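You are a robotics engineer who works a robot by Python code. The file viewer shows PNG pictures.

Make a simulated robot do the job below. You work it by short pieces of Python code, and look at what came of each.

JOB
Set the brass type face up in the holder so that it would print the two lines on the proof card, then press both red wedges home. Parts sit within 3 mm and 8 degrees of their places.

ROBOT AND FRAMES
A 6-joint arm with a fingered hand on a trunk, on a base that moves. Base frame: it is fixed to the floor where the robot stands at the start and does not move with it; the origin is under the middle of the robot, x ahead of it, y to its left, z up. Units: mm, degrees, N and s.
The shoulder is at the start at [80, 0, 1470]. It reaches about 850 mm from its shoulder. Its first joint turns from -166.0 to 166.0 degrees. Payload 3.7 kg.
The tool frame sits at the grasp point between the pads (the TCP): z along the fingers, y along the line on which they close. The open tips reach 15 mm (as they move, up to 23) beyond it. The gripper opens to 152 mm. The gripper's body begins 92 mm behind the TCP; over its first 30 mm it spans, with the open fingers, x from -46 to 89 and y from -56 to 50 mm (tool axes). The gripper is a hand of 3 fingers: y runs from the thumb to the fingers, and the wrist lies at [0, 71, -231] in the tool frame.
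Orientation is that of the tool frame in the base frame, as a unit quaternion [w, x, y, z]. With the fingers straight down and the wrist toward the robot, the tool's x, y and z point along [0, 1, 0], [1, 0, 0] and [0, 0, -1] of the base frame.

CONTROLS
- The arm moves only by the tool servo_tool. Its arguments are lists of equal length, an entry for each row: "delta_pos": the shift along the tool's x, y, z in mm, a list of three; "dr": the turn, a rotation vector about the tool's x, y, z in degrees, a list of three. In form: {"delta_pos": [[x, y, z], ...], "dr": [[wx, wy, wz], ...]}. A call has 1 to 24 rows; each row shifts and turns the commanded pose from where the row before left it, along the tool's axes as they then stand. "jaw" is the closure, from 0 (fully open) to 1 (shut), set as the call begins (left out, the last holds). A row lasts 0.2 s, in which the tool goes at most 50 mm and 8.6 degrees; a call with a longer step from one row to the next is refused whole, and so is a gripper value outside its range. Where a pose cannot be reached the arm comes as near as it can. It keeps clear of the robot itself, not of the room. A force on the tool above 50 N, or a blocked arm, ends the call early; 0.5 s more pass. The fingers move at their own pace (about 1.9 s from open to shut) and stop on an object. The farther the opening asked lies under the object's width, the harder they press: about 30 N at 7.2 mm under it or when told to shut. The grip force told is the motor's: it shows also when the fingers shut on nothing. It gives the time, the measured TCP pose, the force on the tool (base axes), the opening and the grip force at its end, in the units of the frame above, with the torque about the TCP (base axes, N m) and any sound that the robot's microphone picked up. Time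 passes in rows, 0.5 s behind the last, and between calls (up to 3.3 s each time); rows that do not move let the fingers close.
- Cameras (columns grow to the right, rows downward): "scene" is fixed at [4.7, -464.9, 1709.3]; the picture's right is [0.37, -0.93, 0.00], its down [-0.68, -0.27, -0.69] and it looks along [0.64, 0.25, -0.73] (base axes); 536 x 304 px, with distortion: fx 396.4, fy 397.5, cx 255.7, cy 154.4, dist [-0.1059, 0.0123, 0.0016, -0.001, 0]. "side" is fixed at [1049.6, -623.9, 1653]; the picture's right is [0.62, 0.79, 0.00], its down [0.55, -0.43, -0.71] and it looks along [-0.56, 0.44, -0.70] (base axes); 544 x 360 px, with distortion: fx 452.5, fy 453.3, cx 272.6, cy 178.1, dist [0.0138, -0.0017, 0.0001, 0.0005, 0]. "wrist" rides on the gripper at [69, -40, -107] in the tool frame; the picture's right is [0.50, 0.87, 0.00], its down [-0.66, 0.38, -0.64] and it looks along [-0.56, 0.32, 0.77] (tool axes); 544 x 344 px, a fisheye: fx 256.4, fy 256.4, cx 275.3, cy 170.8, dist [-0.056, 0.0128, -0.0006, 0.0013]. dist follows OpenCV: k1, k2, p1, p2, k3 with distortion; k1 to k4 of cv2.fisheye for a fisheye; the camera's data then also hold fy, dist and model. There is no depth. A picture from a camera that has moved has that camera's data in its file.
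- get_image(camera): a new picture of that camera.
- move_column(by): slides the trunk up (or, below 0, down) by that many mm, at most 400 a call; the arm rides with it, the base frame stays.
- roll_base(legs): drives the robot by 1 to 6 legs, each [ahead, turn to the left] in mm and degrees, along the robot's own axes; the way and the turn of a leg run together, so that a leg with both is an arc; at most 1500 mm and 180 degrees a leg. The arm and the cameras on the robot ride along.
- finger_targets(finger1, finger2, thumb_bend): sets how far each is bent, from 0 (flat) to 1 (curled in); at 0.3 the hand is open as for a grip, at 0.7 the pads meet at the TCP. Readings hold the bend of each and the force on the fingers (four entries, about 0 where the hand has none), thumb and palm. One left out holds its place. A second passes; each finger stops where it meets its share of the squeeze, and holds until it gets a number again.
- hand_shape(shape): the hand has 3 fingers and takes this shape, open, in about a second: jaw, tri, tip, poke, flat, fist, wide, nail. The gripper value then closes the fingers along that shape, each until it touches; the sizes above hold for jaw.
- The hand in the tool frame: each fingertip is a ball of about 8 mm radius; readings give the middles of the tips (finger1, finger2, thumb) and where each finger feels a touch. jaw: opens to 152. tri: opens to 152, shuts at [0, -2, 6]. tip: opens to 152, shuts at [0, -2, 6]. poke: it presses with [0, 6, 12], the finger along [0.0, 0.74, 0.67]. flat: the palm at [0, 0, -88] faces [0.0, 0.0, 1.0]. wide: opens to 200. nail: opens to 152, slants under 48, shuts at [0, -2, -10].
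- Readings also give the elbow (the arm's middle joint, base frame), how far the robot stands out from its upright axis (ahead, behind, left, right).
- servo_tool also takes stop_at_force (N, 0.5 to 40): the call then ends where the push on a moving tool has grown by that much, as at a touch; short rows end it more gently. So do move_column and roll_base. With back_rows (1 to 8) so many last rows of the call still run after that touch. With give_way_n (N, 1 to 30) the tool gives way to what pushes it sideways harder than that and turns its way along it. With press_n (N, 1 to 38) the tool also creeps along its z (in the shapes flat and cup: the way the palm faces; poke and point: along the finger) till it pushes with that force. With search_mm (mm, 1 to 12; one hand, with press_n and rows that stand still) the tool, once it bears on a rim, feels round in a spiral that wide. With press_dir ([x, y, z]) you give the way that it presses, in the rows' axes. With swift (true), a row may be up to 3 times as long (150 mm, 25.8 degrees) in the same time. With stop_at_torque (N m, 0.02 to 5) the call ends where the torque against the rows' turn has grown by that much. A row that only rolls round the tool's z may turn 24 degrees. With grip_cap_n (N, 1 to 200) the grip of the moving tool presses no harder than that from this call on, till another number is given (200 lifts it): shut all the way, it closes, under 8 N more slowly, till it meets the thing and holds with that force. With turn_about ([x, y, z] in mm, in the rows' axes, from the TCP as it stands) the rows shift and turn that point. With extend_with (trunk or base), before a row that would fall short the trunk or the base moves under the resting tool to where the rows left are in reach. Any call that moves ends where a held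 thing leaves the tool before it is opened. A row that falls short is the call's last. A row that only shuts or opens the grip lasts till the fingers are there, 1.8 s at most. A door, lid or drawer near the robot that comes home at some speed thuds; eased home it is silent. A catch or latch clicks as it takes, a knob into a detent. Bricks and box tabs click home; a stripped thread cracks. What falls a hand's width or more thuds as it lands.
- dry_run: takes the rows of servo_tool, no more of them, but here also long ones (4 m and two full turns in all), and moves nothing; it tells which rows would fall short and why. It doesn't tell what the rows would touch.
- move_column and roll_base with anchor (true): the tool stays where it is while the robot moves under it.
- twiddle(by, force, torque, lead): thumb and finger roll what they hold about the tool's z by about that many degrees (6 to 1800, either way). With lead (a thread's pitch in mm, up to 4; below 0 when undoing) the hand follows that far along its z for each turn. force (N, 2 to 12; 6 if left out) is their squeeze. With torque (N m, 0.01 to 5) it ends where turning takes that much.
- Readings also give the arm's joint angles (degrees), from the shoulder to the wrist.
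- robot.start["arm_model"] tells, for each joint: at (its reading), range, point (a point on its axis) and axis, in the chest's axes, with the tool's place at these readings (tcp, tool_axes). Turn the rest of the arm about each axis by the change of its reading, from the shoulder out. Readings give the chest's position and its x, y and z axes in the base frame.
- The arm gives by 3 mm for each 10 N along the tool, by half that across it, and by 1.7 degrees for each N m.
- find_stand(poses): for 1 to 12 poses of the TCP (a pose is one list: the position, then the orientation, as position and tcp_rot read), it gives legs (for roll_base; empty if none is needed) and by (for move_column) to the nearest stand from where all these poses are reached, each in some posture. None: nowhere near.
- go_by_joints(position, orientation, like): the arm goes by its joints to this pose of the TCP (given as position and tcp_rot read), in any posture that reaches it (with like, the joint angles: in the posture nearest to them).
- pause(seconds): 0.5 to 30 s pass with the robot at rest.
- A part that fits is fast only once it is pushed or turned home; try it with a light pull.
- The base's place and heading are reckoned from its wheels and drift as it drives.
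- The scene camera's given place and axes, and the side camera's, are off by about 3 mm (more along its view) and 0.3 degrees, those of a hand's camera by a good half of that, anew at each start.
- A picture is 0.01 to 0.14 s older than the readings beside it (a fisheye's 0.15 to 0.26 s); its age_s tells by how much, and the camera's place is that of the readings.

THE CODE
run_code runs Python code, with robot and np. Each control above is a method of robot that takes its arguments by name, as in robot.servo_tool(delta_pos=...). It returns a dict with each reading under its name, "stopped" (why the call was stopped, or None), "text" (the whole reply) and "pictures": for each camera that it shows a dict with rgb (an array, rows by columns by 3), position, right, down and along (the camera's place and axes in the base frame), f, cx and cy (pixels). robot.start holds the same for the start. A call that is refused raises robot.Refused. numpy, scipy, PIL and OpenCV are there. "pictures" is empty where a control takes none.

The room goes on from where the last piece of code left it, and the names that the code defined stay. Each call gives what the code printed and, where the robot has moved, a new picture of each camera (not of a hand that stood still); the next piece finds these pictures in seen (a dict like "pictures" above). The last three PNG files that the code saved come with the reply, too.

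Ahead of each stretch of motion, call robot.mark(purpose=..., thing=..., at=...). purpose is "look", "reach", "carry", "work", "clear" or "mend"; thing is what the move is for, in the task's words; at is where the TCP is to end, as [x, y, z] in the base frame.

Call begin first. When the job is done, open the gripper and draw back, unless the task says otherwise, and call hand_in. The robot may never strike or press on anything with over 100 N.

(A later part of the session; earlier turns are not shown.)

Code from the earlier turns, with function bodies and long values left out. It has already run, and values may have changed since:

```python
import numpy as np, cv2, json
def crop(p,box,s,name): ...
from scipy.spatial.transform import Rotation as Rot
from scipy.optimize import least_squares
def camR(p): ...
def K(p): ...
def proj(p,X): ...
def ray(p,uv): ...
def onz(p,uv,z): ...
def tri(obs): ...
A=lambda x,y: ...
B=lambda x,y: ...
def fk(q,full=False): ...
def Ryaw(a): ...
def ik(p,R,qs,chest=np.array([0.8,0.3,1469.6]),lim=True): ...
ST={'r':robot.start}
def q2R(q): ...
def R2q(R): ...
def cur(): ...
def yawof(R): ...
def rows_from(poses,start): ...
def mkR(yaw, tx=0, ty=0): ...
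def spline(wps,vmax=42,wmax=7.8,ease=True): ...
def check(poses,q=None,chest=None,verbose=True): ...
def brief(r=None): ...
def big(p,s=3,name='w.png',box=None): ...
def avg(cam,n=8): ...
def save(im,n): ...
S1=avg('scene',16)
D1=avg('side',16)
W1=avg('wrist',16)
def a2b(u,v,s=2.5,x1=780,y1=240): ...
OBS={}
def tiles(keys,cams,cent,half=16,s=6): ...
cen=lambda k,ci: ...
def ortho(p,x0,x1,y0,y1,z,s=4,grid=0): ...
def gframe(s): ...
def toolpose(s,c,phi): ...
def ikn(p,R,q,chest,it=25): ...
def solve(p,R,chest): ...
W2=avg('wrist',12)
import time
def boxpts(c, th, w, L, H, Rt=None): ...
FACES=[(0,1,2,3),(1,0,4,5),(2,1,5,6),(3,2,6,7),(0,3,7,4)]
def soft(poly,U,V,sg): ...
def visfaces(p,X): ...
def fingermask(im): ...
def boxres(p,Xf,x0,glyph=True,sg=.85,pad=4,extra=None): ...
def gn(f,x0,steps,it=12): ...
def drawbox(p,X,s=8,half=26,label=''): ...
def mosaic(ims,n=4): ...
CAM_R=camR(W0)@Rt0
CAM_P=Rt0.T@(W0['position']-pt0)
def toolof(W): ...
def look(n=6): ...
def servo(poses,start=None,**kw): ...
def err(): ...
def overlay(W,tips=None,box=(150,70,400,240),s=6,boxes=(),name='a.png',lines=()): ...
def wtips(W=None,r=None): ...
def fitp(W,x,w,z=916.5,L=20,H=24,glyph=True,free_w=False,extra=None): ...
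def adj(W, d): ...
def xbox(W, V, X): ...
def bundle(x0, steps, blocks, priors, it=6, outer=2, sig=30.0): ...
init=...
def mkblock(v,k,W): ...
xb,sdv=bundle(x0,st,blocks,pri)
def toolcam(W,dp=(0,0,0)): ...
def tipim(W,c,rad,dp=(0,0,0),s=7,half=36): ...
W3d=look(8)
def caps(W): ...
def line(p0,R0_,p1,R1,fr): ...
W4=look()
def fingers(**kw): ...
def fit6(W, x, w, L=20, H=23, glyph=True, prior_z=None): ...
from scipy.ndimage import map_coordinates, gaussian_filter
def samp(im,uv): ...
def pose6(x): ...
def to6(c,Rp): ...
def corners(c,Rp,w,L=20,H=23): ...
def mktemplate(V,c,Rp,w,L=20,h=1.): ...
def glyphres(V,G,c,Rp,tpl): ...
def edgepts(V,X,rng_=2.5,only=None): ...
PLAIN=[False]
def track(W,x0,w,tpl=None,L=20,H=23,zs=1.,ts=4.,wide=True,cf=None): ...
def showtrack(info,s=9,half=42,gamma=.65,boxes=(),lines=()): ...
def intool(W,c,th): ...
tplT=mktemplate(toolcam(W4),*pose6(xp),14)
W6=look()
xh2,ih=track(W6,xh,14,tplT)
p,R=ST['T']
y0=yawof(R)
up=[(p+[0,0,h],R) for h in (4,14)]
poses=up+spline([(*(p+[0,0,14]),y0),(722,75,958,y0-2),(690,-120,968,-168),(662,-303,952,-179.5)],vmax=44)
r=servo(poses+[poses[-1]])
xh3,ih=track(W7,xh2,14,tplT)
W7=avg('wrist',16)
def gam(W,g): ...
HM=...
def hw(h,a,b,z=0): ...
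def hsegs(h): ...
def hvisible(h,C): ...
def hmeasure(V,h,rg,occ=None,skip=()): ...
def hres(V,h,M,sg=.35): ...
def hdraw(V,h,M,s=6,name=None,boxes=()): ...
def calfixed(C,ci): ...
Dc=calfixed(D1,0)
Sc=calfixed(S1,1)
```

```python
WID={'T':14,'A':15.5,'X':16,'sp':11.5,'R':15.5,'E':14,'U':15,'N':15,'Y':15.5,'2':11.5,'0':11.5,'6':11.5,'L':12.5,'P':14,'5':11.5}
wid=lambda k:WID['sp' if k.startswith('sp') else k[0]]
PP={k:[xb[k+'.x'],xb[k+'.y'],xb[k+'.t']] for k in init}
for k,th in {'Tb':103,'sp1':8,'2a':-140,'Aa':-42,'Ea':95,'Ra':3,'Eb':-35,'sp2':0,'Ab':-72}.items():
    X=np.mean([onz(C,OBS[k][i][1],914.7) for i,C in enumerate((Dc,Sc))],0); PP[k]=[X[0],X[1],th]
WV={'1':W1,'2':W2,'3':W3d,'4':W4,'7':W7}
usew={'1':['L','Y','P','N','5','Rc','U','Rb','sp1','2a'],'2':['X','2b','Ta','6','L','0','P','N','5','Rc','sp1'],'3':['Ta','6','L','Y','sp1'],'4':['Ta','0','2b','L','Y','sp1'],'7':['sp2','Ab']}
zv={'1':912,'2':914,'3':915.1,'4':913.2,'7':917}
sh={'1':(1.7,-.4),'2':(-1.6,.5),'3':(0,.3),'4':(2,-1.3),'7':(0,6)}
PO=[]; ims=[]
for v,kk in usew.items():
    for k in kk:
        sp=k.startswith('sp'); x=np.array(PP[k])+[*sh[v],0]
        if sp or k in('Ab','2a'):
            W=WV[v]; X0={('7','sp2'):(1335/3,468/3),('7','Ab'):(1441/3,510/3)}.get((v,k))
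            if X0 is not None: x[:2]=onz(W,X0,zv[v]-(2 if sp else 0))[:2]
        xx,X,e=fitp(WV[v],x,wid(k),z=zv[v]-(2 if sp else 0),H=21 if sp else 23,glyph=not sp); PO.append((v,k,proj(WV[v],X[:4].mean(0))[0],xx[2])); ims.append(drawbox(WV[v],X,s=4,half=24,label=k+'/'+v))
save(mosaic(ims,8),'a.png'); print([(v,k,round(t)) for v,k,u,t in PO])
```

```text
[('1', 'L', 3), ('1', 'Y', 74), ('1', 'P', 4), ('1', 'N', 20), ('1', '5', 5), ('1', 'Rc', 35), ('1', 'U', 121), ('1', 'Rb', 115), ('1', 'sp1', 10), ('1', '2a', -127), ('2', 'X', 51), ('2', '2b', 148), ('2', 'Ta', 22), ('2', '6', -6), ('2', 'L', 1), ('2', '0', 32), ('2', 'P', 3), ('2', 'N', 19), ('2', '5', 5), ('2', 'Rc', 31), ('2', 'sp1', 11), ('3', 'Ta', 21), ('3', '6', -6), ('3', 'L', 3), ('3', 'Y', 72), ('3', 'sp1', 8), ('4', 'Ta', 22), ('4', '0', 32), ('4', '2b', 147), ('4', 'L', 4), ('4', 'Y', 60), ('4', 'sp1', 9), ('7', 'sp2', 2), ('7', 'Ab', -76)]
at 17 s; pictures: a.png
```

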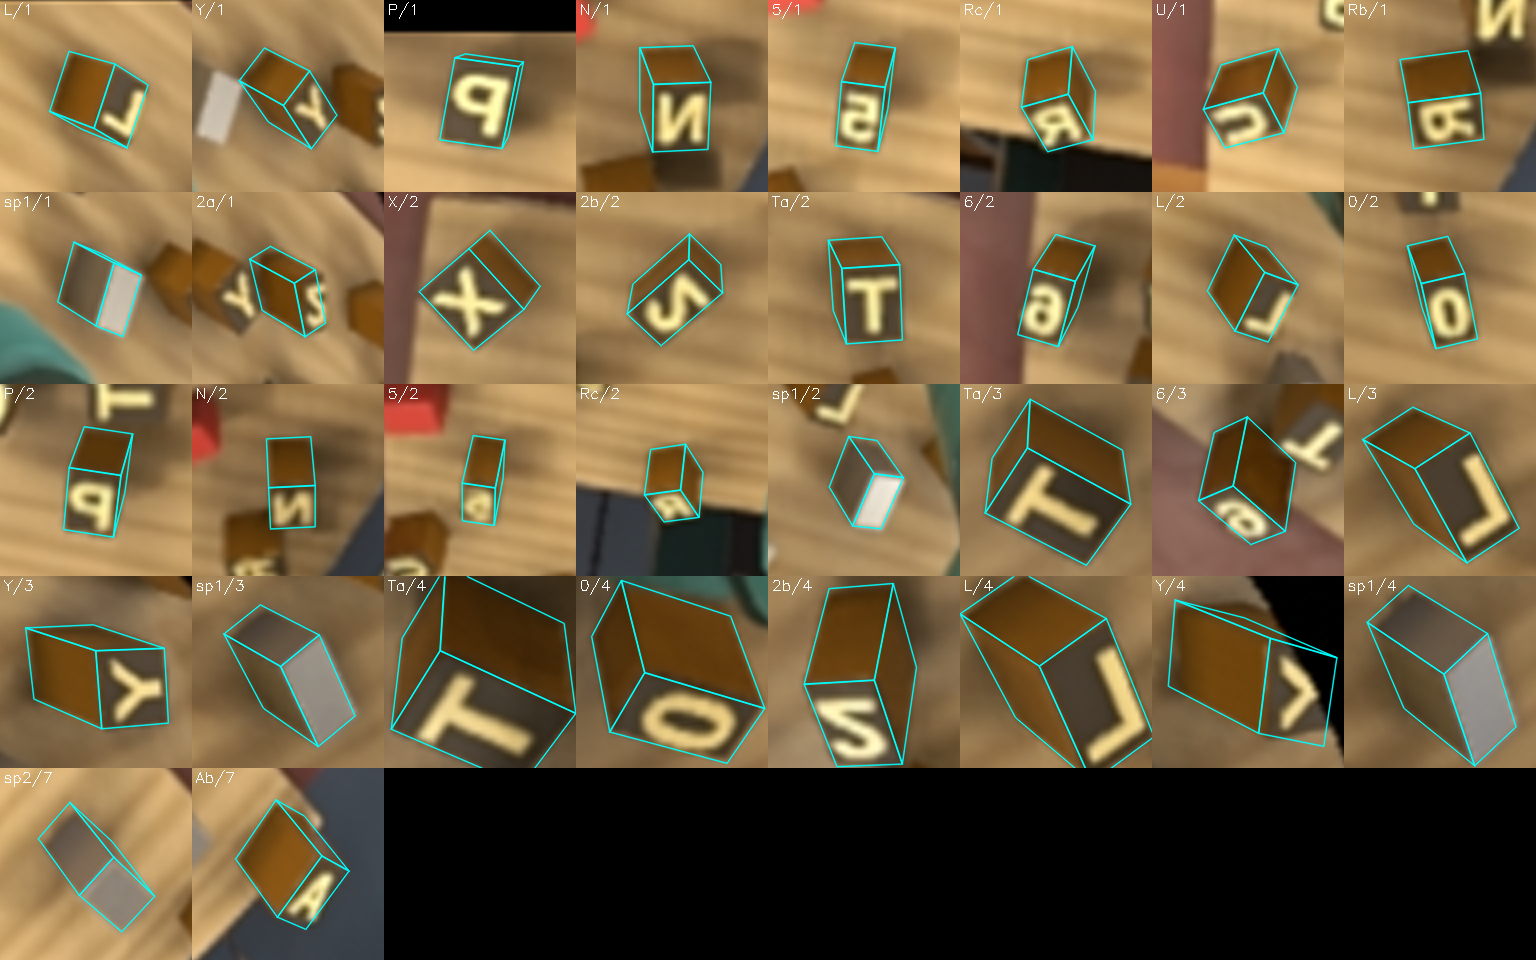

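```python
PO=[o for o in PO if (o[0],o[1]) not in(('4','Y'),('1','2a'))]
HM.update(l1a=-2.5,l1b=38,l2a=54.,l2b=183.,l2c=20.,l2d=31.5,l3a=62,l3b=182,l3c=-77.5,l3d=-66.5,l4a=-2.5,l4b=38,a0=-16.,rail=24.)
Z7=lambda x,y:np.array([175+(x+.5)/7-.5,50+(y+.5)/7-.5])
def hp(h,n):
    s=h['sw']/2;p=h['pitch'];bf=s+h['rail'];bn=-p-bf
    return hw(h,*{'fs':(h['a0'],bf,0),'fsl':(h['a0'],bf,-h['hh']),'ns':(h['a0'],bn,0),'fe':(h['a1'],bf,0),'ne':(h['a1'],bn,0),'s1':(h['a0'],s,0),'s2':(h['a0'],-s,0),'s3':(h['a0'],-p+s,0),
      'e1':(h['a1'],s,0),'e2':(h['a1'],-s,0),'e3':(h['a1'],-p+s,0),'e4':(h['a1'],-p-s,0),'L1f':(h['L1'],s,0),'L1n':(h['L1'],-s,0),'L2f':(h['L2'],-p+s,0),'L2n':(h['L2'],-p-s,0),
      'S1n':(0,-s,0),'S1f':(0,s,0),'S2n':(0,-p-s,0),'S2f':(0,-p+s,0)}[n])
HO=[('7',n,Z7(*u),.5) for n,u in {'fs':(518,100),'fsl':(537,57),'s1':(755,210),'s2':(960,314),'s3':(1195,447),'e1':(132,1375),'e2':(250,1410),'e3':(403,1458),'e4':(520,1490),'L1f':(180,1282),'L1n':(302,1327),'L2f':(533,1302)}.items()]
HO+=[('7','S1n',proj(W7,[647.8,-309.2,904])[0],.7),('7','S1f',proj(W7,[668.8,-308.2,904])[0],.7)]
HO+=[('D',n,proj(D1,[700-v/6,-115-u/6,907])[0],.3) for n,(u,v) in {'fe':(20,116),'ne':(55,822),'L1f':(209,258),'L1n':(216,382),'L2f':(377,540),'L2n':(383,663),'S1n':(1187,327),'S2n':(1204,614),'ns':(1320,742),'fs':(1283,55)}.items()]
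HO+=[('S',n,proj(S1,a2b(u,v))[0],.35) for n,(u,v) in {'fe':(896,260),'ne':(911,545),'fs':(1412,240),'ns':(1430,520),'L1f':(972,319),'L1n':(975,369),'L2f':(1042,433),'L2n':(1045,483),'S1f':(1372,301),'S2f':(1378,416)}.items()]
HO+=[('1',n,proj(W1,a2b(u,v))[0],.5) for n,(u,v) in {'fe':(858,238),'L1f':(932,290),'L1n':(936,341),'L2f':(998,404),'L2n':(1001,451),'fs':(1354,217),'ns':(1366,488),'S1f':(1316,273),'S1n':(1319,321),'S2f':(1322,388),'S2n':(1325,436)}.items()]
ALLV={**WV,'D':D1,'S':S1}
def mount(W,m):
    # camera shifted by m[:3] and turned by m[3:] on its mount (tool axes)
    p,R=toolof(W); return adj(W,np.r_[R@m[:3],R@m[3:]])
names=[];v0=[];pm=[];ps=[]
def addp(n,v,mu=None,s=1e3): names.append(n); v0.append(v); pm.append(v if mu is None else mu); ps.append(s)
for i in range(6): addp(f'm{i}',0,0,1.7 if i<3 else .17)
for v in ALLV:
    for i in range(6): addp(f'v{v}.{i}',0,0,((4 if i<3 else .3) if v in'DS' else ((2.5 if v=='1' and i<2 else .8) if i<3 else .12)))
for i in range(2): addp(f'od{i}',0,0,2.5)
addp('zt',915); addp('dsp',-2)
for k in PP: addp(k+'.x',PP[k][0]); addp(k+'.y',PP[k][1])
for n,v in HM.items(): addp('h.'+n,v,None,{'sw':.5,'hd':2,'hh':2}.get(n,4))
v0=np.array(v0,float);pm=np.array(pm,float);ps=np.array(ps)
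def unpack(x):
    d=dict(zip(names,x)); m=np.array([d[f'm{i}'] for i in range(6)])
    C={v:adj(W if v in'DS' else mount(W,m),np.array([d[f'v{v}.{i}'] for i in range(6)])+(np.array([d['od0'],d['od1'],0,0,0,0]) if v in'DS' else 0)) for v,W in ALLV.items()}
    return d,C,{n:d['h.'+n] for n in HM}
EM={}
def resall(x):
    d,C,h=unpack(x); r=[(x-pm)/ps]
    P3=lambda k,g:[d[k+'.x'],d[k+'.y'],d['zt']+(d['dsp'] if k.startswith('sp') else g)]
    for v in WV:
        o=[q for q in PO if q[0]==v]; r.append(((proj(C[v],[P3(q[1],0) for q in o])-[q[2] for q in o])/.4).ravel())
    for i,v in enumerate('DS'): r.append(((proj(C[v],[P3(k,1) for k in PP])-[OBS[k][i][1] for k in PP])/.35).ravel())
    for v in '7DS1':
        o=[q for q in HO if q[0]==v]; r.append(((proj(C[v],[hp(h,q[1]) for q in o])-[q[2] for q in o])/np.array([q[3] for q in o])[:,None]).ravel())
    for v,M in EM.items(): r.append(hres(C[v],h,M)*.5)
    return np.concatenate(r)
t=time.time(); s=least_squares(resall,v0,method='lm',max_nfev=1200); d,C,h=unpack(s.x); print(time.time()-t,s.cost,len(s.fun))
def rep():
    cov=np.sqrt(np.diag(np.linalg.inv(s.jac.T@s.jac))); sd_=dict(zip(names,cov))
    print({n:(round(float(d[n]),2),round(float(sd_[n]),2)) for n in names if n[0]in'mzdo' or n.startswith('h.')})
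    for v in ALLV: print(v,np.array([d[f'v{v}.{i}'] for i in range(6)]))
rep()
occ7=np.zeros(W7['rgb'].shape[:2],np.uint8); cv2.fillConvexPoly(occ7,cv2.convexHull(np.round(proj(ih['V'],ih['X'])).astype(np.int32)),1)
for rg in (2,1.5):
    EM={'7':hmeasure(C['7'],h,rg,occ7>0),'D':[m for m in hmeasure(C['D'],h,1.) if m[0][:4] not in('floo','wall','seam')]}
    s=least_squares(resall,s.x,method='lm',max_nfev=700); d,C,h=unpack(s.x)
rep(); hdraw(C['7'],h,EM['7'],6,'a.png'); hdraw(C['D'],h,EM['D'],10,'b.png')
```

```text
2.3059091567993164 51.08843320944222 367
{'m0': (-0.44, 0.95), 'm1': (1.14, 0.99), 'm2': (0.39, 1.43), 'm3': (-0.06, 0.1), 'm4': (0.03, 0.1), 'm5': (0.02, 0.11), 'od0': (-1.8, 2.02), 'od1': (-0.33, 2.07), 'zt': (915.63, 1.57), 'dsp': (-2.73, 0.38), 'h.x': (658.63, 1.03), 'h.y': (-310.64, 1.05), 'h.z': (908.89, 1.58), 'h.t': (2.71, 0.12), 'h.sw': (20.65, 0.21), 'h.pitch': (48.15, 0.26), 'h.rail': (23.18, 0.24), 'h.a0': (-17.44, 0.3), 'h.a1': (191.92, 0.57), 'h.L1': (161.88, 0.53), 'h.L2': (136.54, 0.51), 'h.hh': (14.93, 1.16), 'h.hd': (11.0, 2.0), 'h.l1a': (-2.5, 4.0), 'h.l1b': (38.0, 4.0), 'h.l1c': (11.0, 4.0), 'h.l1d': (22.5, 4.0), 'h.l2a': (54.0, 4.0), 'h.l2b': (183.0, 4.0), 'h.l2c': (20.0, 4.0), 'h.l2d': (31.5, 4.0), 'h.l3a': (62.0, 4.0), 'h.l3b': (182.0, 4.0), 'h.l3c': (-77.5, 4.0), 'h.l3d': (-66.5, 4.0), 'h.l4a': (-2.5, 4.0), 'h.l4b': (38.0, 4.0), 'h.l4c': (-37.0, 4.0), 'h.l4d': (-25.5, 4.0)}
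1 [-1.15  0.34  0.52 -0.03  0.04  0.01]
2 [ 0.71 -0.43 -1.01 -0.03 -0.17 -0.04]
3 [ 0.08 -0.05 -1.05 -0.01 -0.04 -0.01]
4 [-1.12  0.87  1.8   0.07  0.1   0.01]
7 [ 0.66 -0.34 -0.35  0.06 -0.02  0.03]
D [-2.21  0.47  0.26  0.06 -0.24 -0.35]
S [-2.39 -1.32  0.13 -0.17 -0.19  0.02]
{'m0': (-0.44, 0.94), 'm1': (1.13, 0.98), 'm2': (0.45, 1.43), 'm3': (-0.09, 0.1), 'm4': (0.03, 0.09), 'm5': (0.01, 0.11), 'od0': (-1.81, 2.01), 'od1': (-0.33, 2.07), 'zt': (915.66, 1.56), 'dsp': (-2.71, 0.38), 'h.x': (658.57, 1.02), 'h.y': (-310.75, 1.05), 'h.z': (908.95, 1.57), 'h.t': (2.73, 0.11), 'h.sw': (20.6, 0.14), 'h.pitch': (47.92, 0.18), 'h.rail': (23.46, 0.15), 'h.a0': (-17.82, 0.28), 'h.a1': (192.21, 0.53), 'h.L1': (161.75, 0.5), 'h.L2': (136.45, 0.49), 'h.hh': (14.77, 0.42), 'h.hd': (8.47, 0.34), 'h.l1a': (-2.71, 0.36), 'h.l1b': (38.0, 4.0), 'h.l1c': (11.32, 0.25), 'h.l1d': (22.97, 0.23), 'h.l2a': (54.01, 4.0), 'h.l2b': (183.56, 1.51), 'h.l2c': (19.07, 0.19), 'h.l2d': (30.67, 0.28), 'h.l3a': (62.17, 0.55), 'h.l3b': (182.0, 4.0), 'h.l3c': (-77.61, 0.42), 'h.l3d': (-65.17, 0.41), 'h.l4a': (-2.5, 4.0), 'h.l4b': (38.0, 4.0), 'h.l4c': (-38.11, 0.82), 'h.l4d': (-24.7, 0.79)}
1 [-1.17  0.34  0.54 -0.02  0.04  0.01]
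2 [ 0.7  -0.42 -1.   -0.03 -0.17 -0.04]
3 [ 0.12 -0.08 -1.02 -0.01 -0.04 -0.01]
4 [-1.1   0.83  1.84  0.07  0.1   0.01]
7 [ 0.63 -0.28 -0.46  0.05  0.01  0.02]
D [-1.93  0.39  0.18  0.06 -0.23 -0.34]
S [-2.7  -1.24  0.45 -0.19 -0.19  0.01]
at 17 s; pictures: a.png, b.png
```

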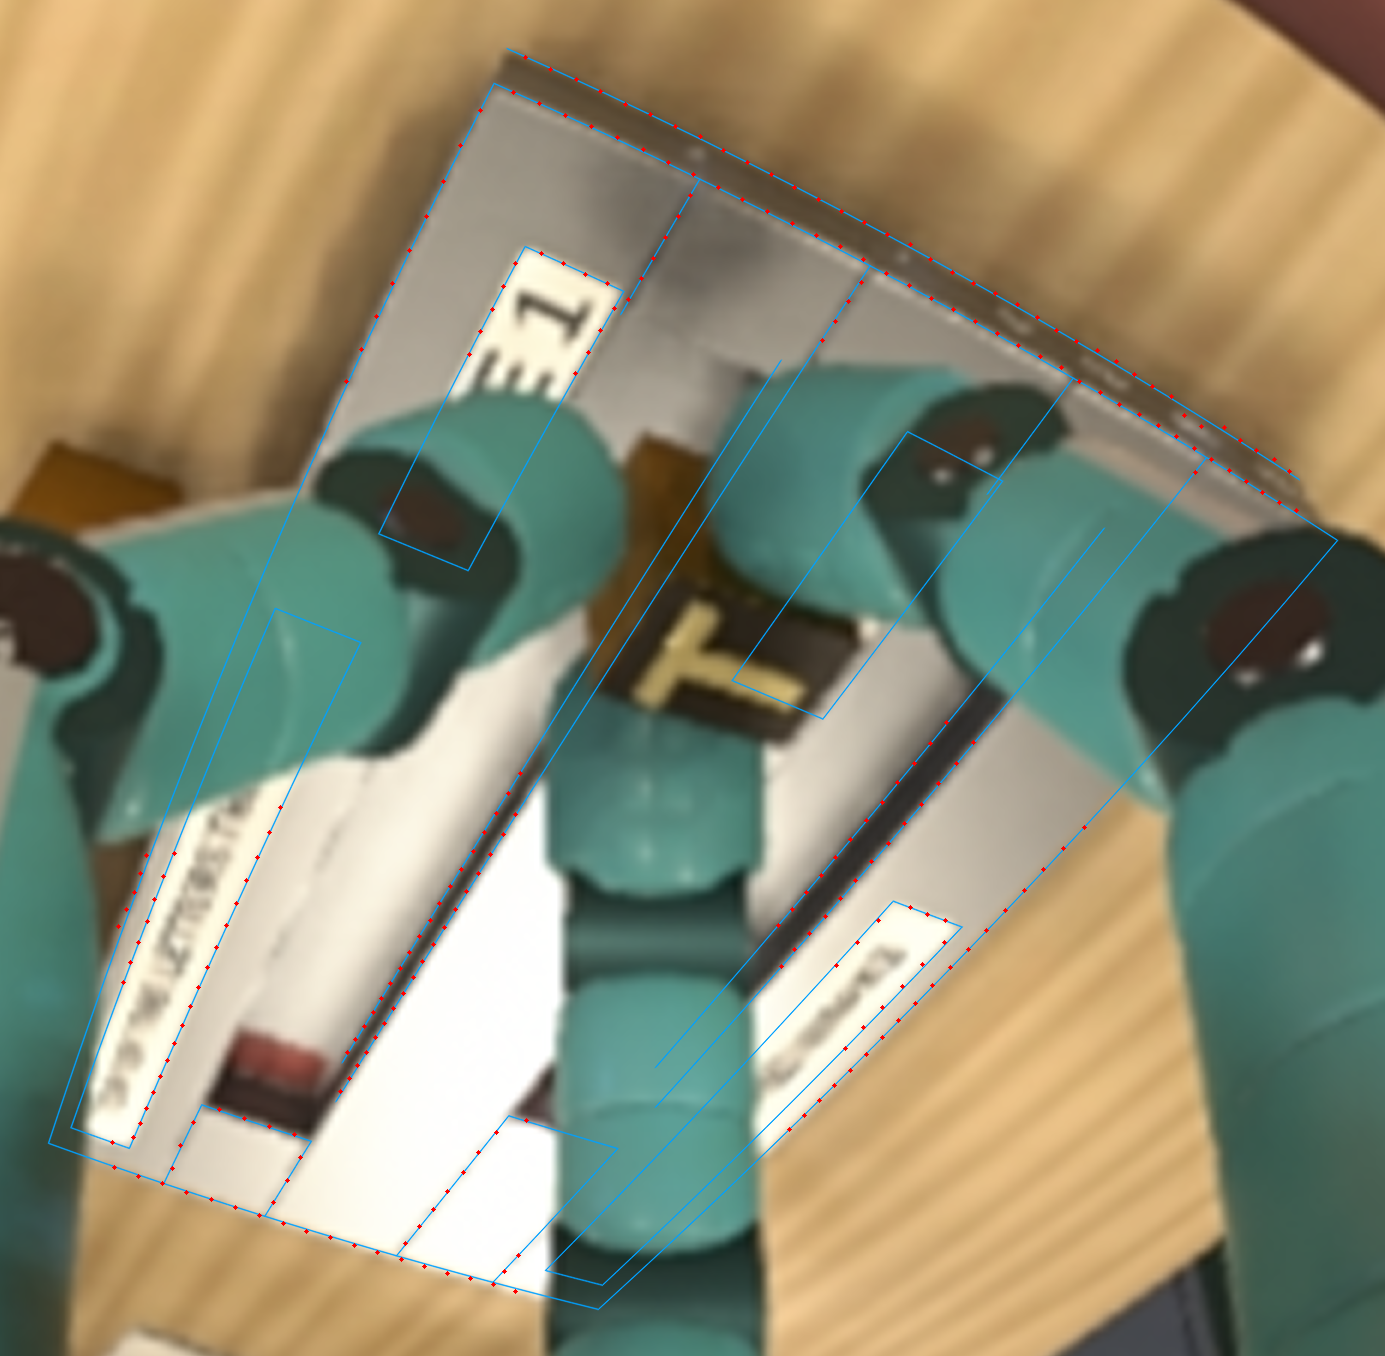

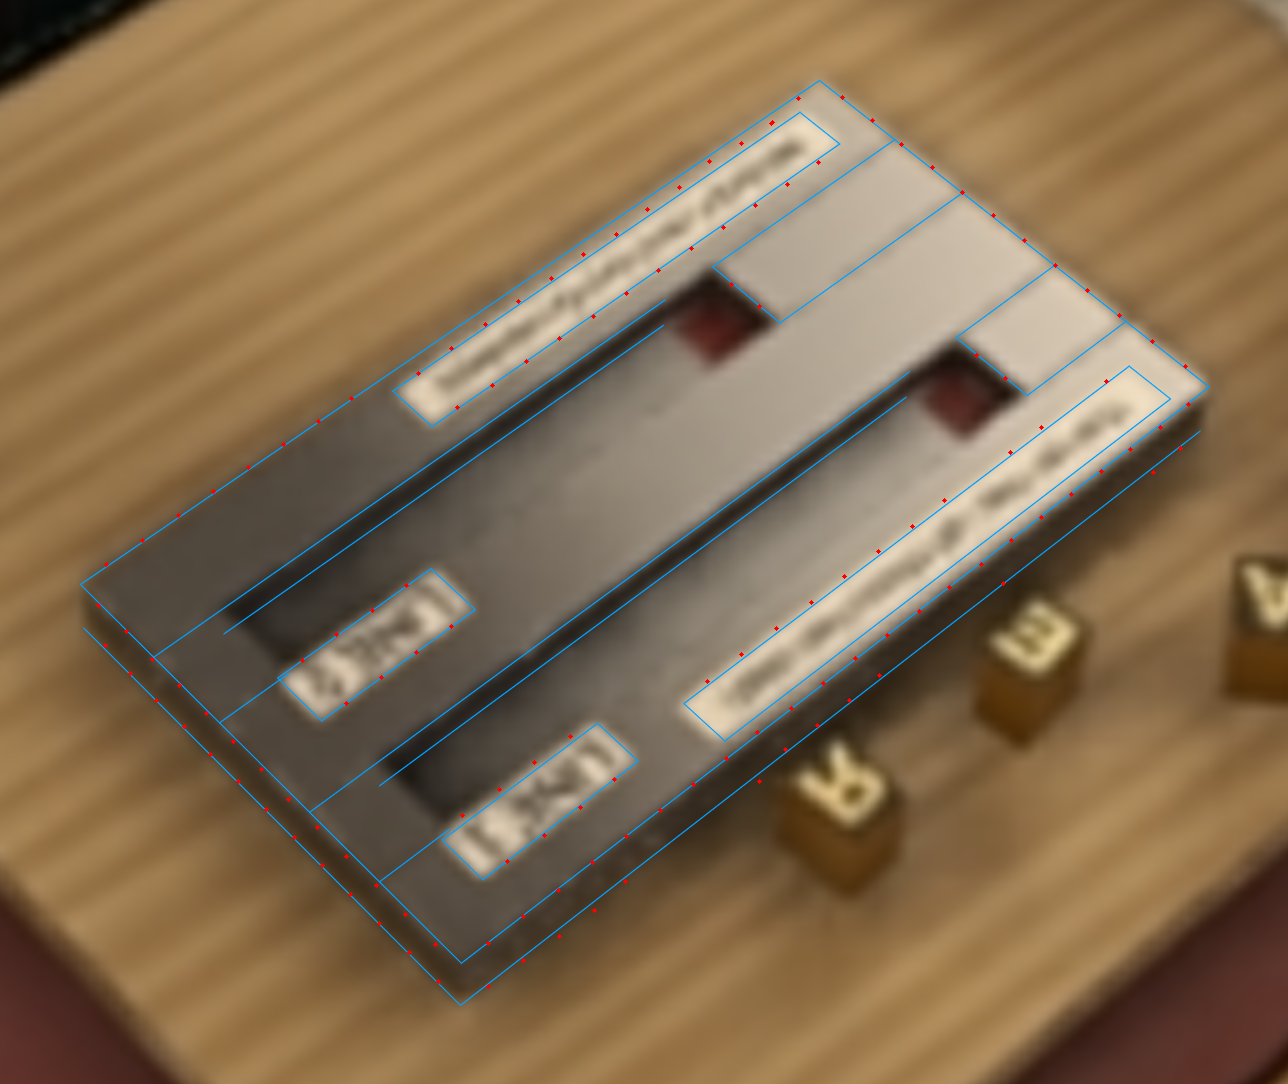

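```python
HM=dict(h); ZT=d['zt']; MNT=np.array([d[f'm{i}'] for i in range(6)]); Dc=C['D']; Sc=C['S']
for k in PP:
    tt=[o[3] for o in PO if o[1]==k]; PP[k]=[d[k+'.x'],d[k+'.y'],np.median(tt) if tt else PP[k][2]]
print({k:np.round(v,1).tolist() for k,v in PP.items()})
TC_P=CAM_P+MNT[:3]; TC_R=CAM_R@Rot.from_rotvec(np.radians(MNT[3:])).as_matrix().T
def toolcam(W,dp=(0,0,0)):
    V=dict(W); V['position']=TC_P+np.array(dp); V['right'],V['down'],V['along']=TC_R; return V
def camat(W,p,R):
    V=dict(W); V['position']=p+R@TC_P; V['right'],V['down'],V['along']=TC_R@R.T; return V
def dpose(p,R,d): return p+d[:3],Rot.from_rotvec(np.radians(d[3:6])).as_matrix()@R
def Rz(t): return Rot.from_euler('z',t,degrees=True).as_matrix()
def readpose(W):
    p,R=toolof(W); p2,R2=cur(); return (p+p2)/2,Rot.from_matrix([R,R2]).mean().as_matrix()
SET={}   # pieces in the holder: name -> (line, a of the middle)
HGT=lambda k:20.3 if k.startswith('sp') else 23.
FLOOR=10.
def slotc(line,a,z=0): return hw(HM,a,-(line-1)*HM['pitch'],z)
def worldboxes(skip=()):
    B={k:corners(np.array([v[0],v[1],ZT-23+HGT(k)]),Rz(v[2]),wid(k),20,HGT(k)) for k,v in PP.items() if k not in skip}
    B.update({k:corners(slotc(l,a,HGT(k)-FLOOR),Rz(HM['t']),wid(k),20,HGT(k)-FLOOR) for k,(l,a) in SET.items() if k not in skip}); return B
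def occmask(V,boxes):
    m=np.zeros(V['rgb'].shape[:2],np.uint8)
    for X in boxes:
        if ((X-V['position'])@V['along']).min()>5: cv2.fillConvexPoly(m,cv2.convexHull(np.round(proj(V,X)).astype(np.int32)),1)
    return m>0
def loc_holder(W,held=None,T0=None,name=None):
    p0,R0_=T0 or readpose(W); dd=np.zeros(6)
    for rg in (4,2.5,1.5,1.2):
        p,R=dpose(p0,R0_,dd); V=camat(W,p,R); bx=list(worldboxes().values())+([p+held@R.T] if held is not None else [])
        M=hmeasure(V,HM,rg,occmask(V,bx),skip=('l1b','l2a','l3b','l4a','l4b','floor1n','floor2n','floor1f','floor2f') if rg>2 else ('l1b','l2a','l3b','l4a','l4b'))
        s_=least_squares(lambda d:np.r_[hres(camat(W,*dpose(p0,R0_,d)),HM,M,sg=.35*max(1,rg/1.5))*.6,d[:3]/1.5,d[3:]/.12],dd); dd=s_.x
    p,R=dpose(p0,R0_,dd); e=np.median(np.abs(hres(camat(W,p,R),HM,M)))*.35
    print('loc',len(M),'med px %.2f'%e,'shift',dd.round(2))
    if name: hdraw(camat(W,p,R),HM,M,5,name,bx)
    return p,R
def inholder(X):
    t=np.radians(HM['t']); d_=np.asarray(X)-[HM['x'],HM['y'],HM['z']]
    return np.stack([-d_[...,0]*np.sin(t)+d_[...,1]*np.cos(t),d_[...,0]*np.cos(t)+d_[...,1]*np.sin(t),d_[...,2]],-1)
def report(T,xh,H=23):
    p,R=T; c,Rp=pose6(xh); top=p+R@c; Rw=R@Rp; bot=top-Rw[:,2]*H; Rh=Rz(-HM['t'])@Rw
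    print('top a,b,z',inholder(top).round(2),'bottom',inholder(bot).round(2),'heading %.1f'%np.degrees(np.arctan2(Rh[1,0],Rh[0,0])),'lean a %.1f b %.1f'%(np.degrees(Rh[1,2]),np.degrees(Rh[0,2])))
del PP['Ta']
# template and pose of the T before the grip, in the calibrated frame
p4,R4=dpose(*toolof(W4),np.array([d[f'v4.{i}'] for i in range(6)]))
x4,X4,e=fitp(camat(W4,p4,R4),(d['Ta.x'],d['Ta.y'],22),14,z=ZT,H=23)
xp=to6(R4.T@(X4[:4].mean(0)-p4),R4.T@Rz(x4[2])); print(xp); tplT=mktemplate(toolcam(W4),*pose6(xp),14)
x0=xp+[0,6.5,0,2,0,0]
for W in (W6,W7):
    xh,ih=track(W,x0,14,tplT,zs=.25); print(xh,ih['g'],ih['e'],ih['n'])
T7=loc_holder(W7,ih['X']); print(T7[0]); report(T7,xh); save(showtrack(ih),'a.png')
```

```text
{'X': [724.4, 209.3, 51.2], '2b': [714.4, 153.1, 147.4], 'Ta': [724.3, 100.5, 22.0], '6': [667.5, 214.6, -6.3], 'L': [708.9, 2.9, 3.4], 'Y': [697.5, -65.2, 72.7], '0': [690.6, 82.8, 31.9], 'P': [642.8, 183.8, 3.5], 'N': [565.1, 84.6, 19.1], '5': [526.6, 178.7, 4.7], 'Rc': [457.5, 140.2, 32.7], 'U': [480.4, 201.3, 120.8], 'Rb': [530.2, 86.9, 114.6], 'Tb': [676.0, 180.5, 103.0], 'sp1': [679.8, -32.7, 9.3], '2a': [712.3, -97.3, -140.0], 'Aa': [731.0, -149.1, -42.0], 'Ea': [710.1, -194.1, 95.0], 'Ra': [711.7, -247.7, 3.0], 'Eb': [511.2, -49.0, -35.0], 'sp2': [519.3, -353.0, 1.8], 'Ab': [465.3, -369.3, -75.8]}
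[ 0.03  0.75  0.65 90.95  0.09 -0.2 ]
[ 0.5   8.34  0.55 92.79  2.48 -1.83] 0.058259823531852786 0.2387182157945862 45
[ 0.68  8.79  0.49 95.58  1.62 -0.66] 0.0954564078495681 0.27276131470142306 35
loc 266 med px 0.10 shift [-0.22  0.91 -1.    0.02  0.01  0.  ]
[ 661.66 -302.74  953.74]
top a,b,z [ 7.52 -5.34 44.29] bottom [ 7.74 -4.65 21.3 ] heading 3.3 lean a -0.5 b -1.7
at 17 s; pictures: a.png
```

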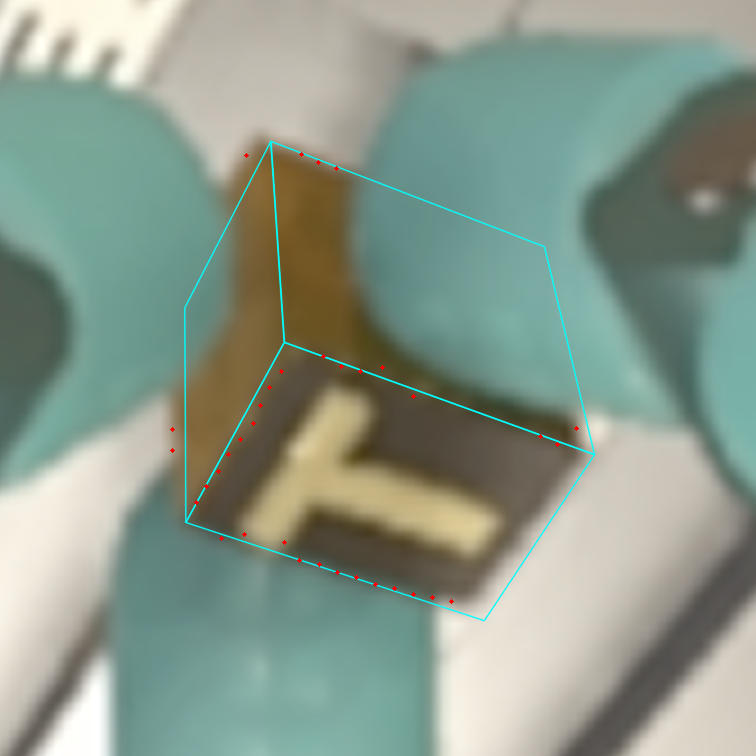

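```python
V=camat(W7,*T7); im=W7['rgb'].astype(float)
for nm,(a,b) in {'wall2n':((30,50),-58.3),'label':((2,14),23)}.items():
    ts=np.arange(-4,4.1,.5); pr=[]
    for aa in np.linspace(*a,15):
        u2=proj(V,hw(HM,[aa,aa+1],[b,b])); dd=u2[1]-u2[0]; dd/=np.hypot(*dd); n=np.array([-dd[1],dd[0]])
        pr.append(map_coordinates(im[...,1],(u2[0]+ts[:,None]*n).T[::-1],order=3))
    pr=np.mean(pr,0); print(nm,pr.round(0)); print('  d',np.diff(pr).round(0)); print('  lin',(np.diff((pr/255)**2.2)*255).round(0))
big(W7,16,'a.png',(250,110,325,185))
```

```text
wall2n [183. 184. 186. 187. 188. 182. 168. 144. 113.  82.  60.  50.  47.  47.  47.  45.  45.]
  d [  1.   2.   2.   0.  -5. -14. -24. -31. -30. -22. -11.  -2.   0.  -1.  -2.  -0.]
  lin [  1.   2.   3.   0.  -8. -20. -30. -30. -21. -11.  -4.  -1.   0.  -0.  -0.  -0.]
label [169. 180. 202. 225. 241. 245. 235. 214. 189. 170. 160. 157. 158. 159. 160. 160. 160.]
  d [ 10.  22.  23.  16.   4. -10. -21. -25. -19. -10.  -3.   1.   1.   1.   0.   0.]
  lin [ 15.  34.  42.  32.   8. -20. -40. -41. -28. -13.  -3.   1.   2.   1.   0.   0.]
at 17 s; pictures: a.png
```

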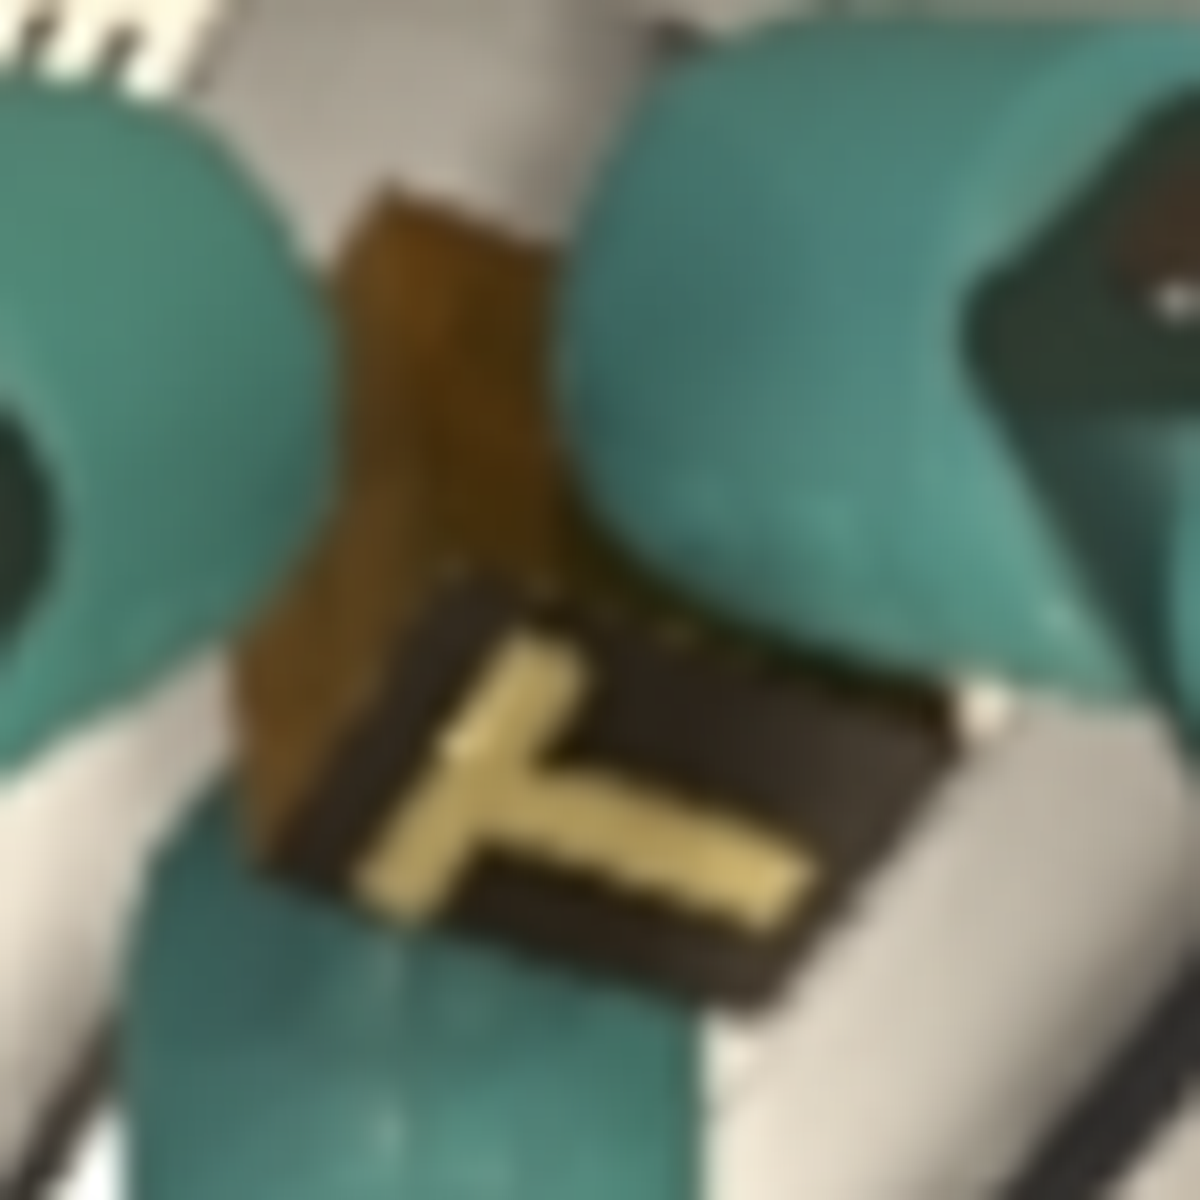

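```python
def edgepts(V,X,rng_=2.5,gmask=None):
    im=V['rgb'].astype(float); fs=visfaces(V,X); E={}
    for f in fs:
        for i in range(4): E.setdefault(tuple(sorted((f[i],f[(i+1)%4]))),[]).append(f)
    out=[]; ts=np.arange(-rng_-2,rng_+2.01,.25); uv=proj(V,X)
    for (i,j),ff in E.items():
        d=uv[j]-uv[i]; l=np.hypot(*d)
        if l<5: continue
        n=np.array([-d[1],d[0]])/l; f=ff[0]
        if n@(uv[list(f)].mean(0)-uv[i])>0: n=-n
        inner=len(ff)==2
        if inner and FACES[0] not in ff: continue
        for s in np.linspace(.1,.9,max(3,int(l/2))):
            u=proj(V,X[i]+(X[j]-X[i])*s)[0]
            if not(5<u[0]<538 and 5<u[1]<338): continue
            if gmask is not None and gmask[int(round(u[1])),int(round(u[0]))]: continue
            C=np.mean([samp(im,u+k*d/l+ts[:,None]*n) for k in(-.7,0,.7)],0)
            g=np.linalg.norm(C[4:]-C[:-4],axis=1); tt=ts[2:-2]; best=None
            for k in range(4,len(g)-4):
                if g[k]>=g[k-1] and g[k]>g[k+1] and abs(tt[k])<=rng_:
                    a=C[max(k+2-7,0)]; b=C[min(k+2+7,len(C)-1)]
                    if a[1]>a[0]+1 or a.max()<14: continue
                    if not PLAIN[0] and (a[1]>125 or (inner and b[1]>125)): continue
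                    if (inner or f!=FACES[0]) and b[1]>b[0]+1: continue
                    off=tt[k]+.125*(g[k-1]-g[k+1])/(g[k-1]-2*g[k]+g[k+1]); sc_=g[k]/(1+(off/2.5)**2)
                    if g[k]>5 and(best is None or sc_>best[0]): best=(sc_,off,g[k])
            if best: out.append((i,j,s,n,u+best[1]*n,min(best[2],25)/25*(.6 if inner else 1)))
    return out
def track(W,x0,w,tpl=None,L=20,H=23,zs=1.,ts=4.,wide=True,cf=None,gw=.6):
    V=toolcam(W); G=V['rgb'].astype(float)@[.5,.5,0]; x=np.array(x0,float); x0=np.array(x0,float); PLAIN[0]=tpl is None
    cf=cf or (lambda c,Rp:corners(c,Rp,w,L,H))
    pr=lambda x:np.r_[(x[2]-x0[2])/zs,(x[4]-x0[4])/ts,(x[5]-x0[5])/ts]
    if tpl is not None and wide:
        Gb=gaussian_filter(G,1.); c=[(np.sum(glyphres(V,Gb,*pose6(x+[a,b,0,t,0,0]),tpl)**2),a,b,t) for a in np.arange(-4,4.1,1) for b in np.arange(-5,5.1,1) for t in(-10,0,10)]
        _,a,b,t=min(c); x+=[a,b,0,t,0,0]
    gl=(lambda x:glyphres(V,G,*pose6(x),tpl)/gw) if tpl is not None else (lambda x:np.zeros(0))
    stp=[.1,.1,.1,.5,.5,.5]; gm=None
    if tpl is not None:
        x,_=gn(lambda x:np.r_[gl(x),pr(x)*2],x,stp)
        c,Rp=pose6(x); q=np.round(proj(V,c+tpl[0][tpl[1]>.5]@Rp.T)).astype(int); gm=np.zeros(G.shape,np.uint8); gm[q[:,1],q[:,0]]=1; gm=cv2.dilate(gm,cv2.getStructuringElement(cv2.MORPH_ELLIPSE,(7,7)))>0
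    for rg in (3,2,1.5):
        EP=edgepts(V,cf(*pose6(x)),rg,gm)
        I=np.array([e[0] for e in EP]);J=np.array([e[1] for e in EP]);S=np.array([e[2] for e in EP])[:,None];N=np.array([e[3] for e in EP]);U=np.array([e[4] for e in EP]);Wt=np.array([e[5] for e in EP])
        def er(x):
            X=cf(*pose6(x)); d=((proj(V,X[I]+(X[J]-X[I])*S)-U)*N).sum(1)/.5
            return np.sign(d)*np.sqrt(4*np.log1p(d*d/4))*Wt
        x,_=gn(lambda x:np.r_[gl(x),er(x),pr(x)],x,stp)
    return x,dict(V=V,X=cf(*pose6(x)),U=U,g=np.sqrt(np.mean(gl(x)**2))*gw if tpl is not None else 0,e=np.median(np.abs(er(x)))*.5,n=len(U))
import inspect
_hm=hmeasure
def hmeasure(V,h,rg,occ=None,skip=()):
    im=V['rgb'].astype(float); G=im/22.; Hh,Ww=im.shape[:2]; out=[]; no=hvisible(h,V['position'])|set(skip)
    bad=(im[...,1]>im[...,0]+6)&(im[...,1]<215)
    if occ is not None: bad|=occ
    bad=cv2.dilate(bad.astype(np.uint8),np.ones((7,7)))>0
    ts=np.arange(-rg-1,rg+1.01,.25)
    for k,(A_,B_,kind) in hsegs(h).items():
        if k in no: continue
        uv=proj(V,[A_,B_]); l=np.hypot(*(uv[1]-uv[0]))
        if l<7: continue
        n_=max(2,int(l/4)); mg=min(.3,3/l)
        for s in np.linspace(mg,1-mg,n_):
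            u2=proj(V,[A_+(B_-A_)*s,A_+(B_-A_)*(s+.01)]); u=u2[0]; d=u2[1]-u2[0]; d/=np.hypot(*d); n=np.array([-d[1],d[0]])
            if not(6<u[0]<Ww-7 and 6<u[1]<Hh-7) or bad[int(round(u[1])),int(round(u[0]))]: continue
            C=np.mean([samp(G,u+q*d+ts[:,None]*n) for q in(-1.5,-.5,.5,1.5)],0); tt=ts[4:-4]
            if kind=='step': g=np.linalg.norm(C[6:-2]-C[2:-6],axis=1); thr=.45
            else: Y=C.mean(1); g=(Y[8:]+Y[:-8])/2-Y[4:-4]; thr=.07
            i=int(np.argmax(g/(1+(tt/(rg*1.2))**2)))
            while 0<i<len(g)-1 and max(g[i-1],g[i+1])>g[i]: i+=1 if g[i+1]>g[i-1] else -1
            if i in(0,len(g)-1) or g[i]<thr: continue
            off=tt[i]+.125*(g[i-1]-g[i+1])/(g[i-1]-2*g[i]+g[i+1]-1e-9); out.append((k,s,n,u+off*n))
    return out
PP['Ta']=[d['Ta.x'],d['Ta.y'],22]; PP={k:PP[k] for k in PP}
EM={'7':hmeasure(C['7'],h,1.5,occ7>0),'D':[m for m in hmeasure(C['D'],h,1.) if m[0][:4] not in('floo','wall','seam')]}
s=least_squares(resall,s.x,method='lm',max_nfev=700); d,C,h=unpack(s.x); del PP['Ta']
print({k:round(float(v),2) for k,v in h.items()},d['zt']); HM=dict(h)
ims=[]
xa,ia=track(W4,xp,14,tplT,zs=.25); print(xa,ia['g'],ia['e'],ia['n']); ims.append(showtrack(ia,s=6))
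for W,zs in ((W6,.25),(W7,.25),(W7,3)):
    xq,iq=track(W,x0,14,tplT,zs=zs); print(xq,iq['g'],iq['e'],iq['n']); ims.append(showtrack(iq,s=6)); 
    if W is W7: report(T7,xq)
save(mosaic(ims,2),'a.png')
```

```text
{'x': 658.55, 'y': -310.75, 'z': 909.04, 't': 2.74, 'sw': 20.67, 'pitch': 47.94, 'rail': 23.34, 'a0': -17.8, 'a1': 192.13, 'L1': 161.82, 'L2': 136.49, 'hh': 14.94, 'hd': 8.93, 'l1a': -2.69, 'l1b': 38.0, 'l1c': 11.38, 'l1d': 22.94, 'l2a': 54.0, 'l2b': 183.44, 'l2c': 19.11, 'l2d': 30.66, 'l3a': 62.17, 'l3b': 182.0, 'l3c': -77.54, 'l3d': -65.13, 'l4a': -2.5, 'l4b': 38.0, 'l4c': -37.9, 'l4d': -24.75} 915.6911050613465
[-0.17  0.77  0.92 91.22 -0.19 -1.11] 0.022256994211417223 0.17324712872604262 91
[ 0.41  8.35  0.62 92.47  2.83 -2.85] 0.06240880548734107 0.13398800256883187 50
[ 0.52  8.6   0.63 93.6   5.5  -0.78] 0.11906407769993692 0.1750609341608934 51
top a,b,z [ 7.67 -5.12 44.06] bottom [ 7.87 -2.88 21.17] heading 1.3 lean a -0.5 b -5.6
[ 0.57  8.56  0.55 93.62  5.51 -0.8 ] 0.11846526885736586 0.17509469141993855 52
top a,b,z [ 7.62 -5.09 44.14] bottom [ 7.83 -2.84 21.25] heading 1.3 lean a -0.5 b -5.6
at 17 s; pictures: a.png
```

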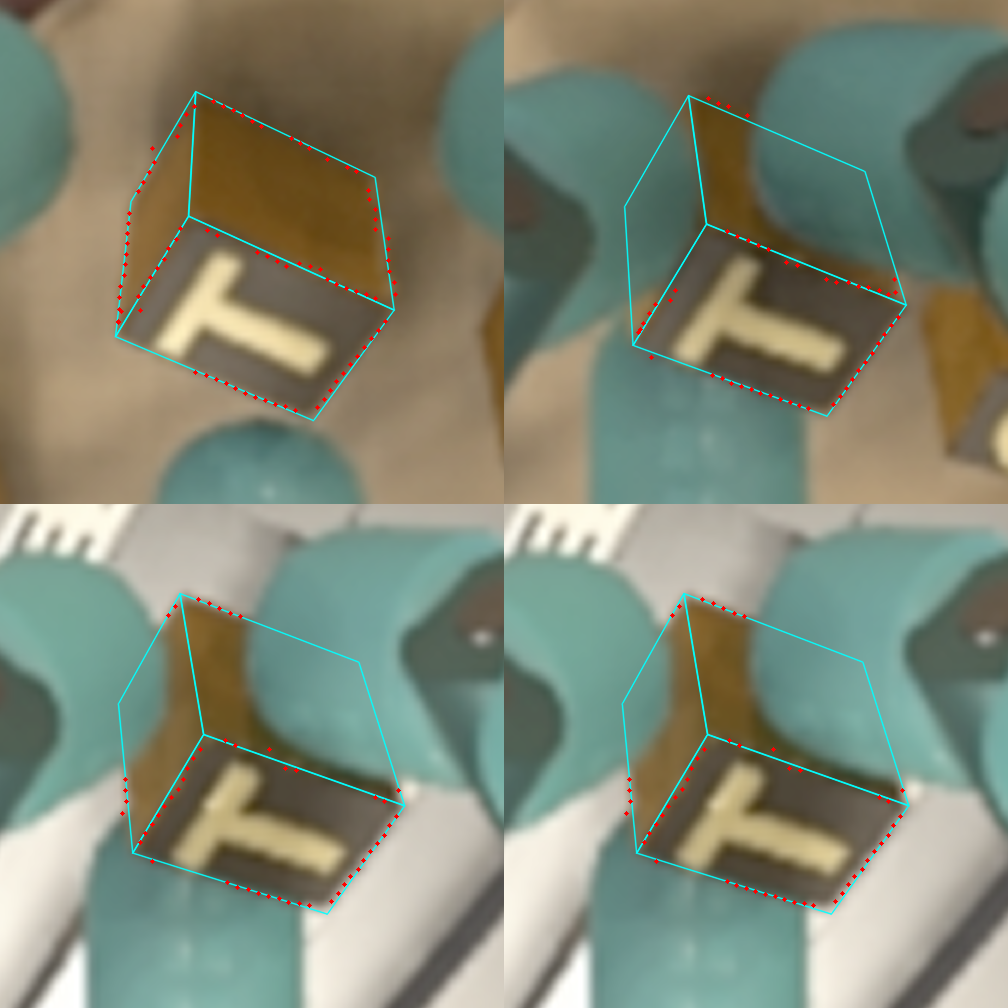

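```python
def target(xh,line,a,zb,H=23,flip=0,b=0,lean=1.):
    # tool pose that holds the piece upright, its bottom zb over the holder's top
    c,Rp=pose6(xh); xl=np.array(xh,float); xl[4:]*=lean; Rl=pose6(xl)[1]
    R=Rz(HM['t']+flip)@Rl.T; bot=c-Rp[:,2]*H
    return hw(HM,a,-(line-1)*HM['pitch']+b,zb)-R@bot,R
xh,ih=track(W7,x0,14,tplT,zs=.25); T7=loc_holder(W7,ih['X']); ST['T']=T7
pt,Rt=target(xh,1,8.,2.5,lean=.85); print(pt,yawof(Rt))
poses=line(*T7,pt,Rt,[.4,.8,1,1,1])
r=servo(poses); brief()
W8=look(8); xh,ih=track(W8,xh,14,tplT,zs=.25,wide=False); print(xh,ih['g'],ih['e'],ih['n'])
T8=loc_holder(W8,ih['X'],name='b.png'); ST['T']=T8; err(); report(T8,xh)
def slotlines(T,line,a0=0,a1=60):
    p,R=T; c=-(line-1)*HM['pitch']; s=HM['sw']/2; aa=np.linspace(a0,a1,12)
    return [(hw(HM,aa,c+s+0*aa)-p)@R,(hw(HM,aa,c-s+0*aa)-p)@R]+([(hw(HM,[0,0],[c-s,c+s])-p)@R] if a0<=0 else [])
save(showtrack(ih,lines=slotlines(T8,1,-15,50)),'a.png')
```

```text
loc 266 med px 0.09 shift [-0.23  0.91 -1.01  0.05  0.02  0.  ]
[ 666.46 -302.41  934.46] 179.1107059329959
t 18.5 pos [668.8, -305.3, 934.7] yaw 179.2 z [-0.08 -0.01 -1.  ] F [0.2, -1.0, 0.3] w 8.4 ff 4.6 stop None
   q [36.2, 42.5, 0.0, 39.2, 24.0, -53.9, 134.9] tips [[13.3, 7.1, 9.2], [-13.7, 8.2, 10.3], [0.1, -12.2, 6.7]] bend [0.66, 0.64, 0.68] [4.2, 4.3, 0.0, 0.0, 0.0, 0.0]
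[ 0.55  8.62  0.59 93.08  5.82 -0.85] 0.1253240522281823 0.15390448460399553 54
loc 261 med px 0.12 shift [-0.68  1.75 -1.14  0.08 -0.05  0.05]
tool [ 666.73 -303.21  933.13] yaw 179.31 off cmd [ 0.27 -0.81 -1.34] [ 0.09 -0.16  0.19]
top a,b,z [ 7.09 -0.13 24.18] bottom [7.17 0.4  1.19] heading -0.3 lean a -0.2 b -1.3
at 19 s; pictures: scene, wrist, side, b.png, a.png
```

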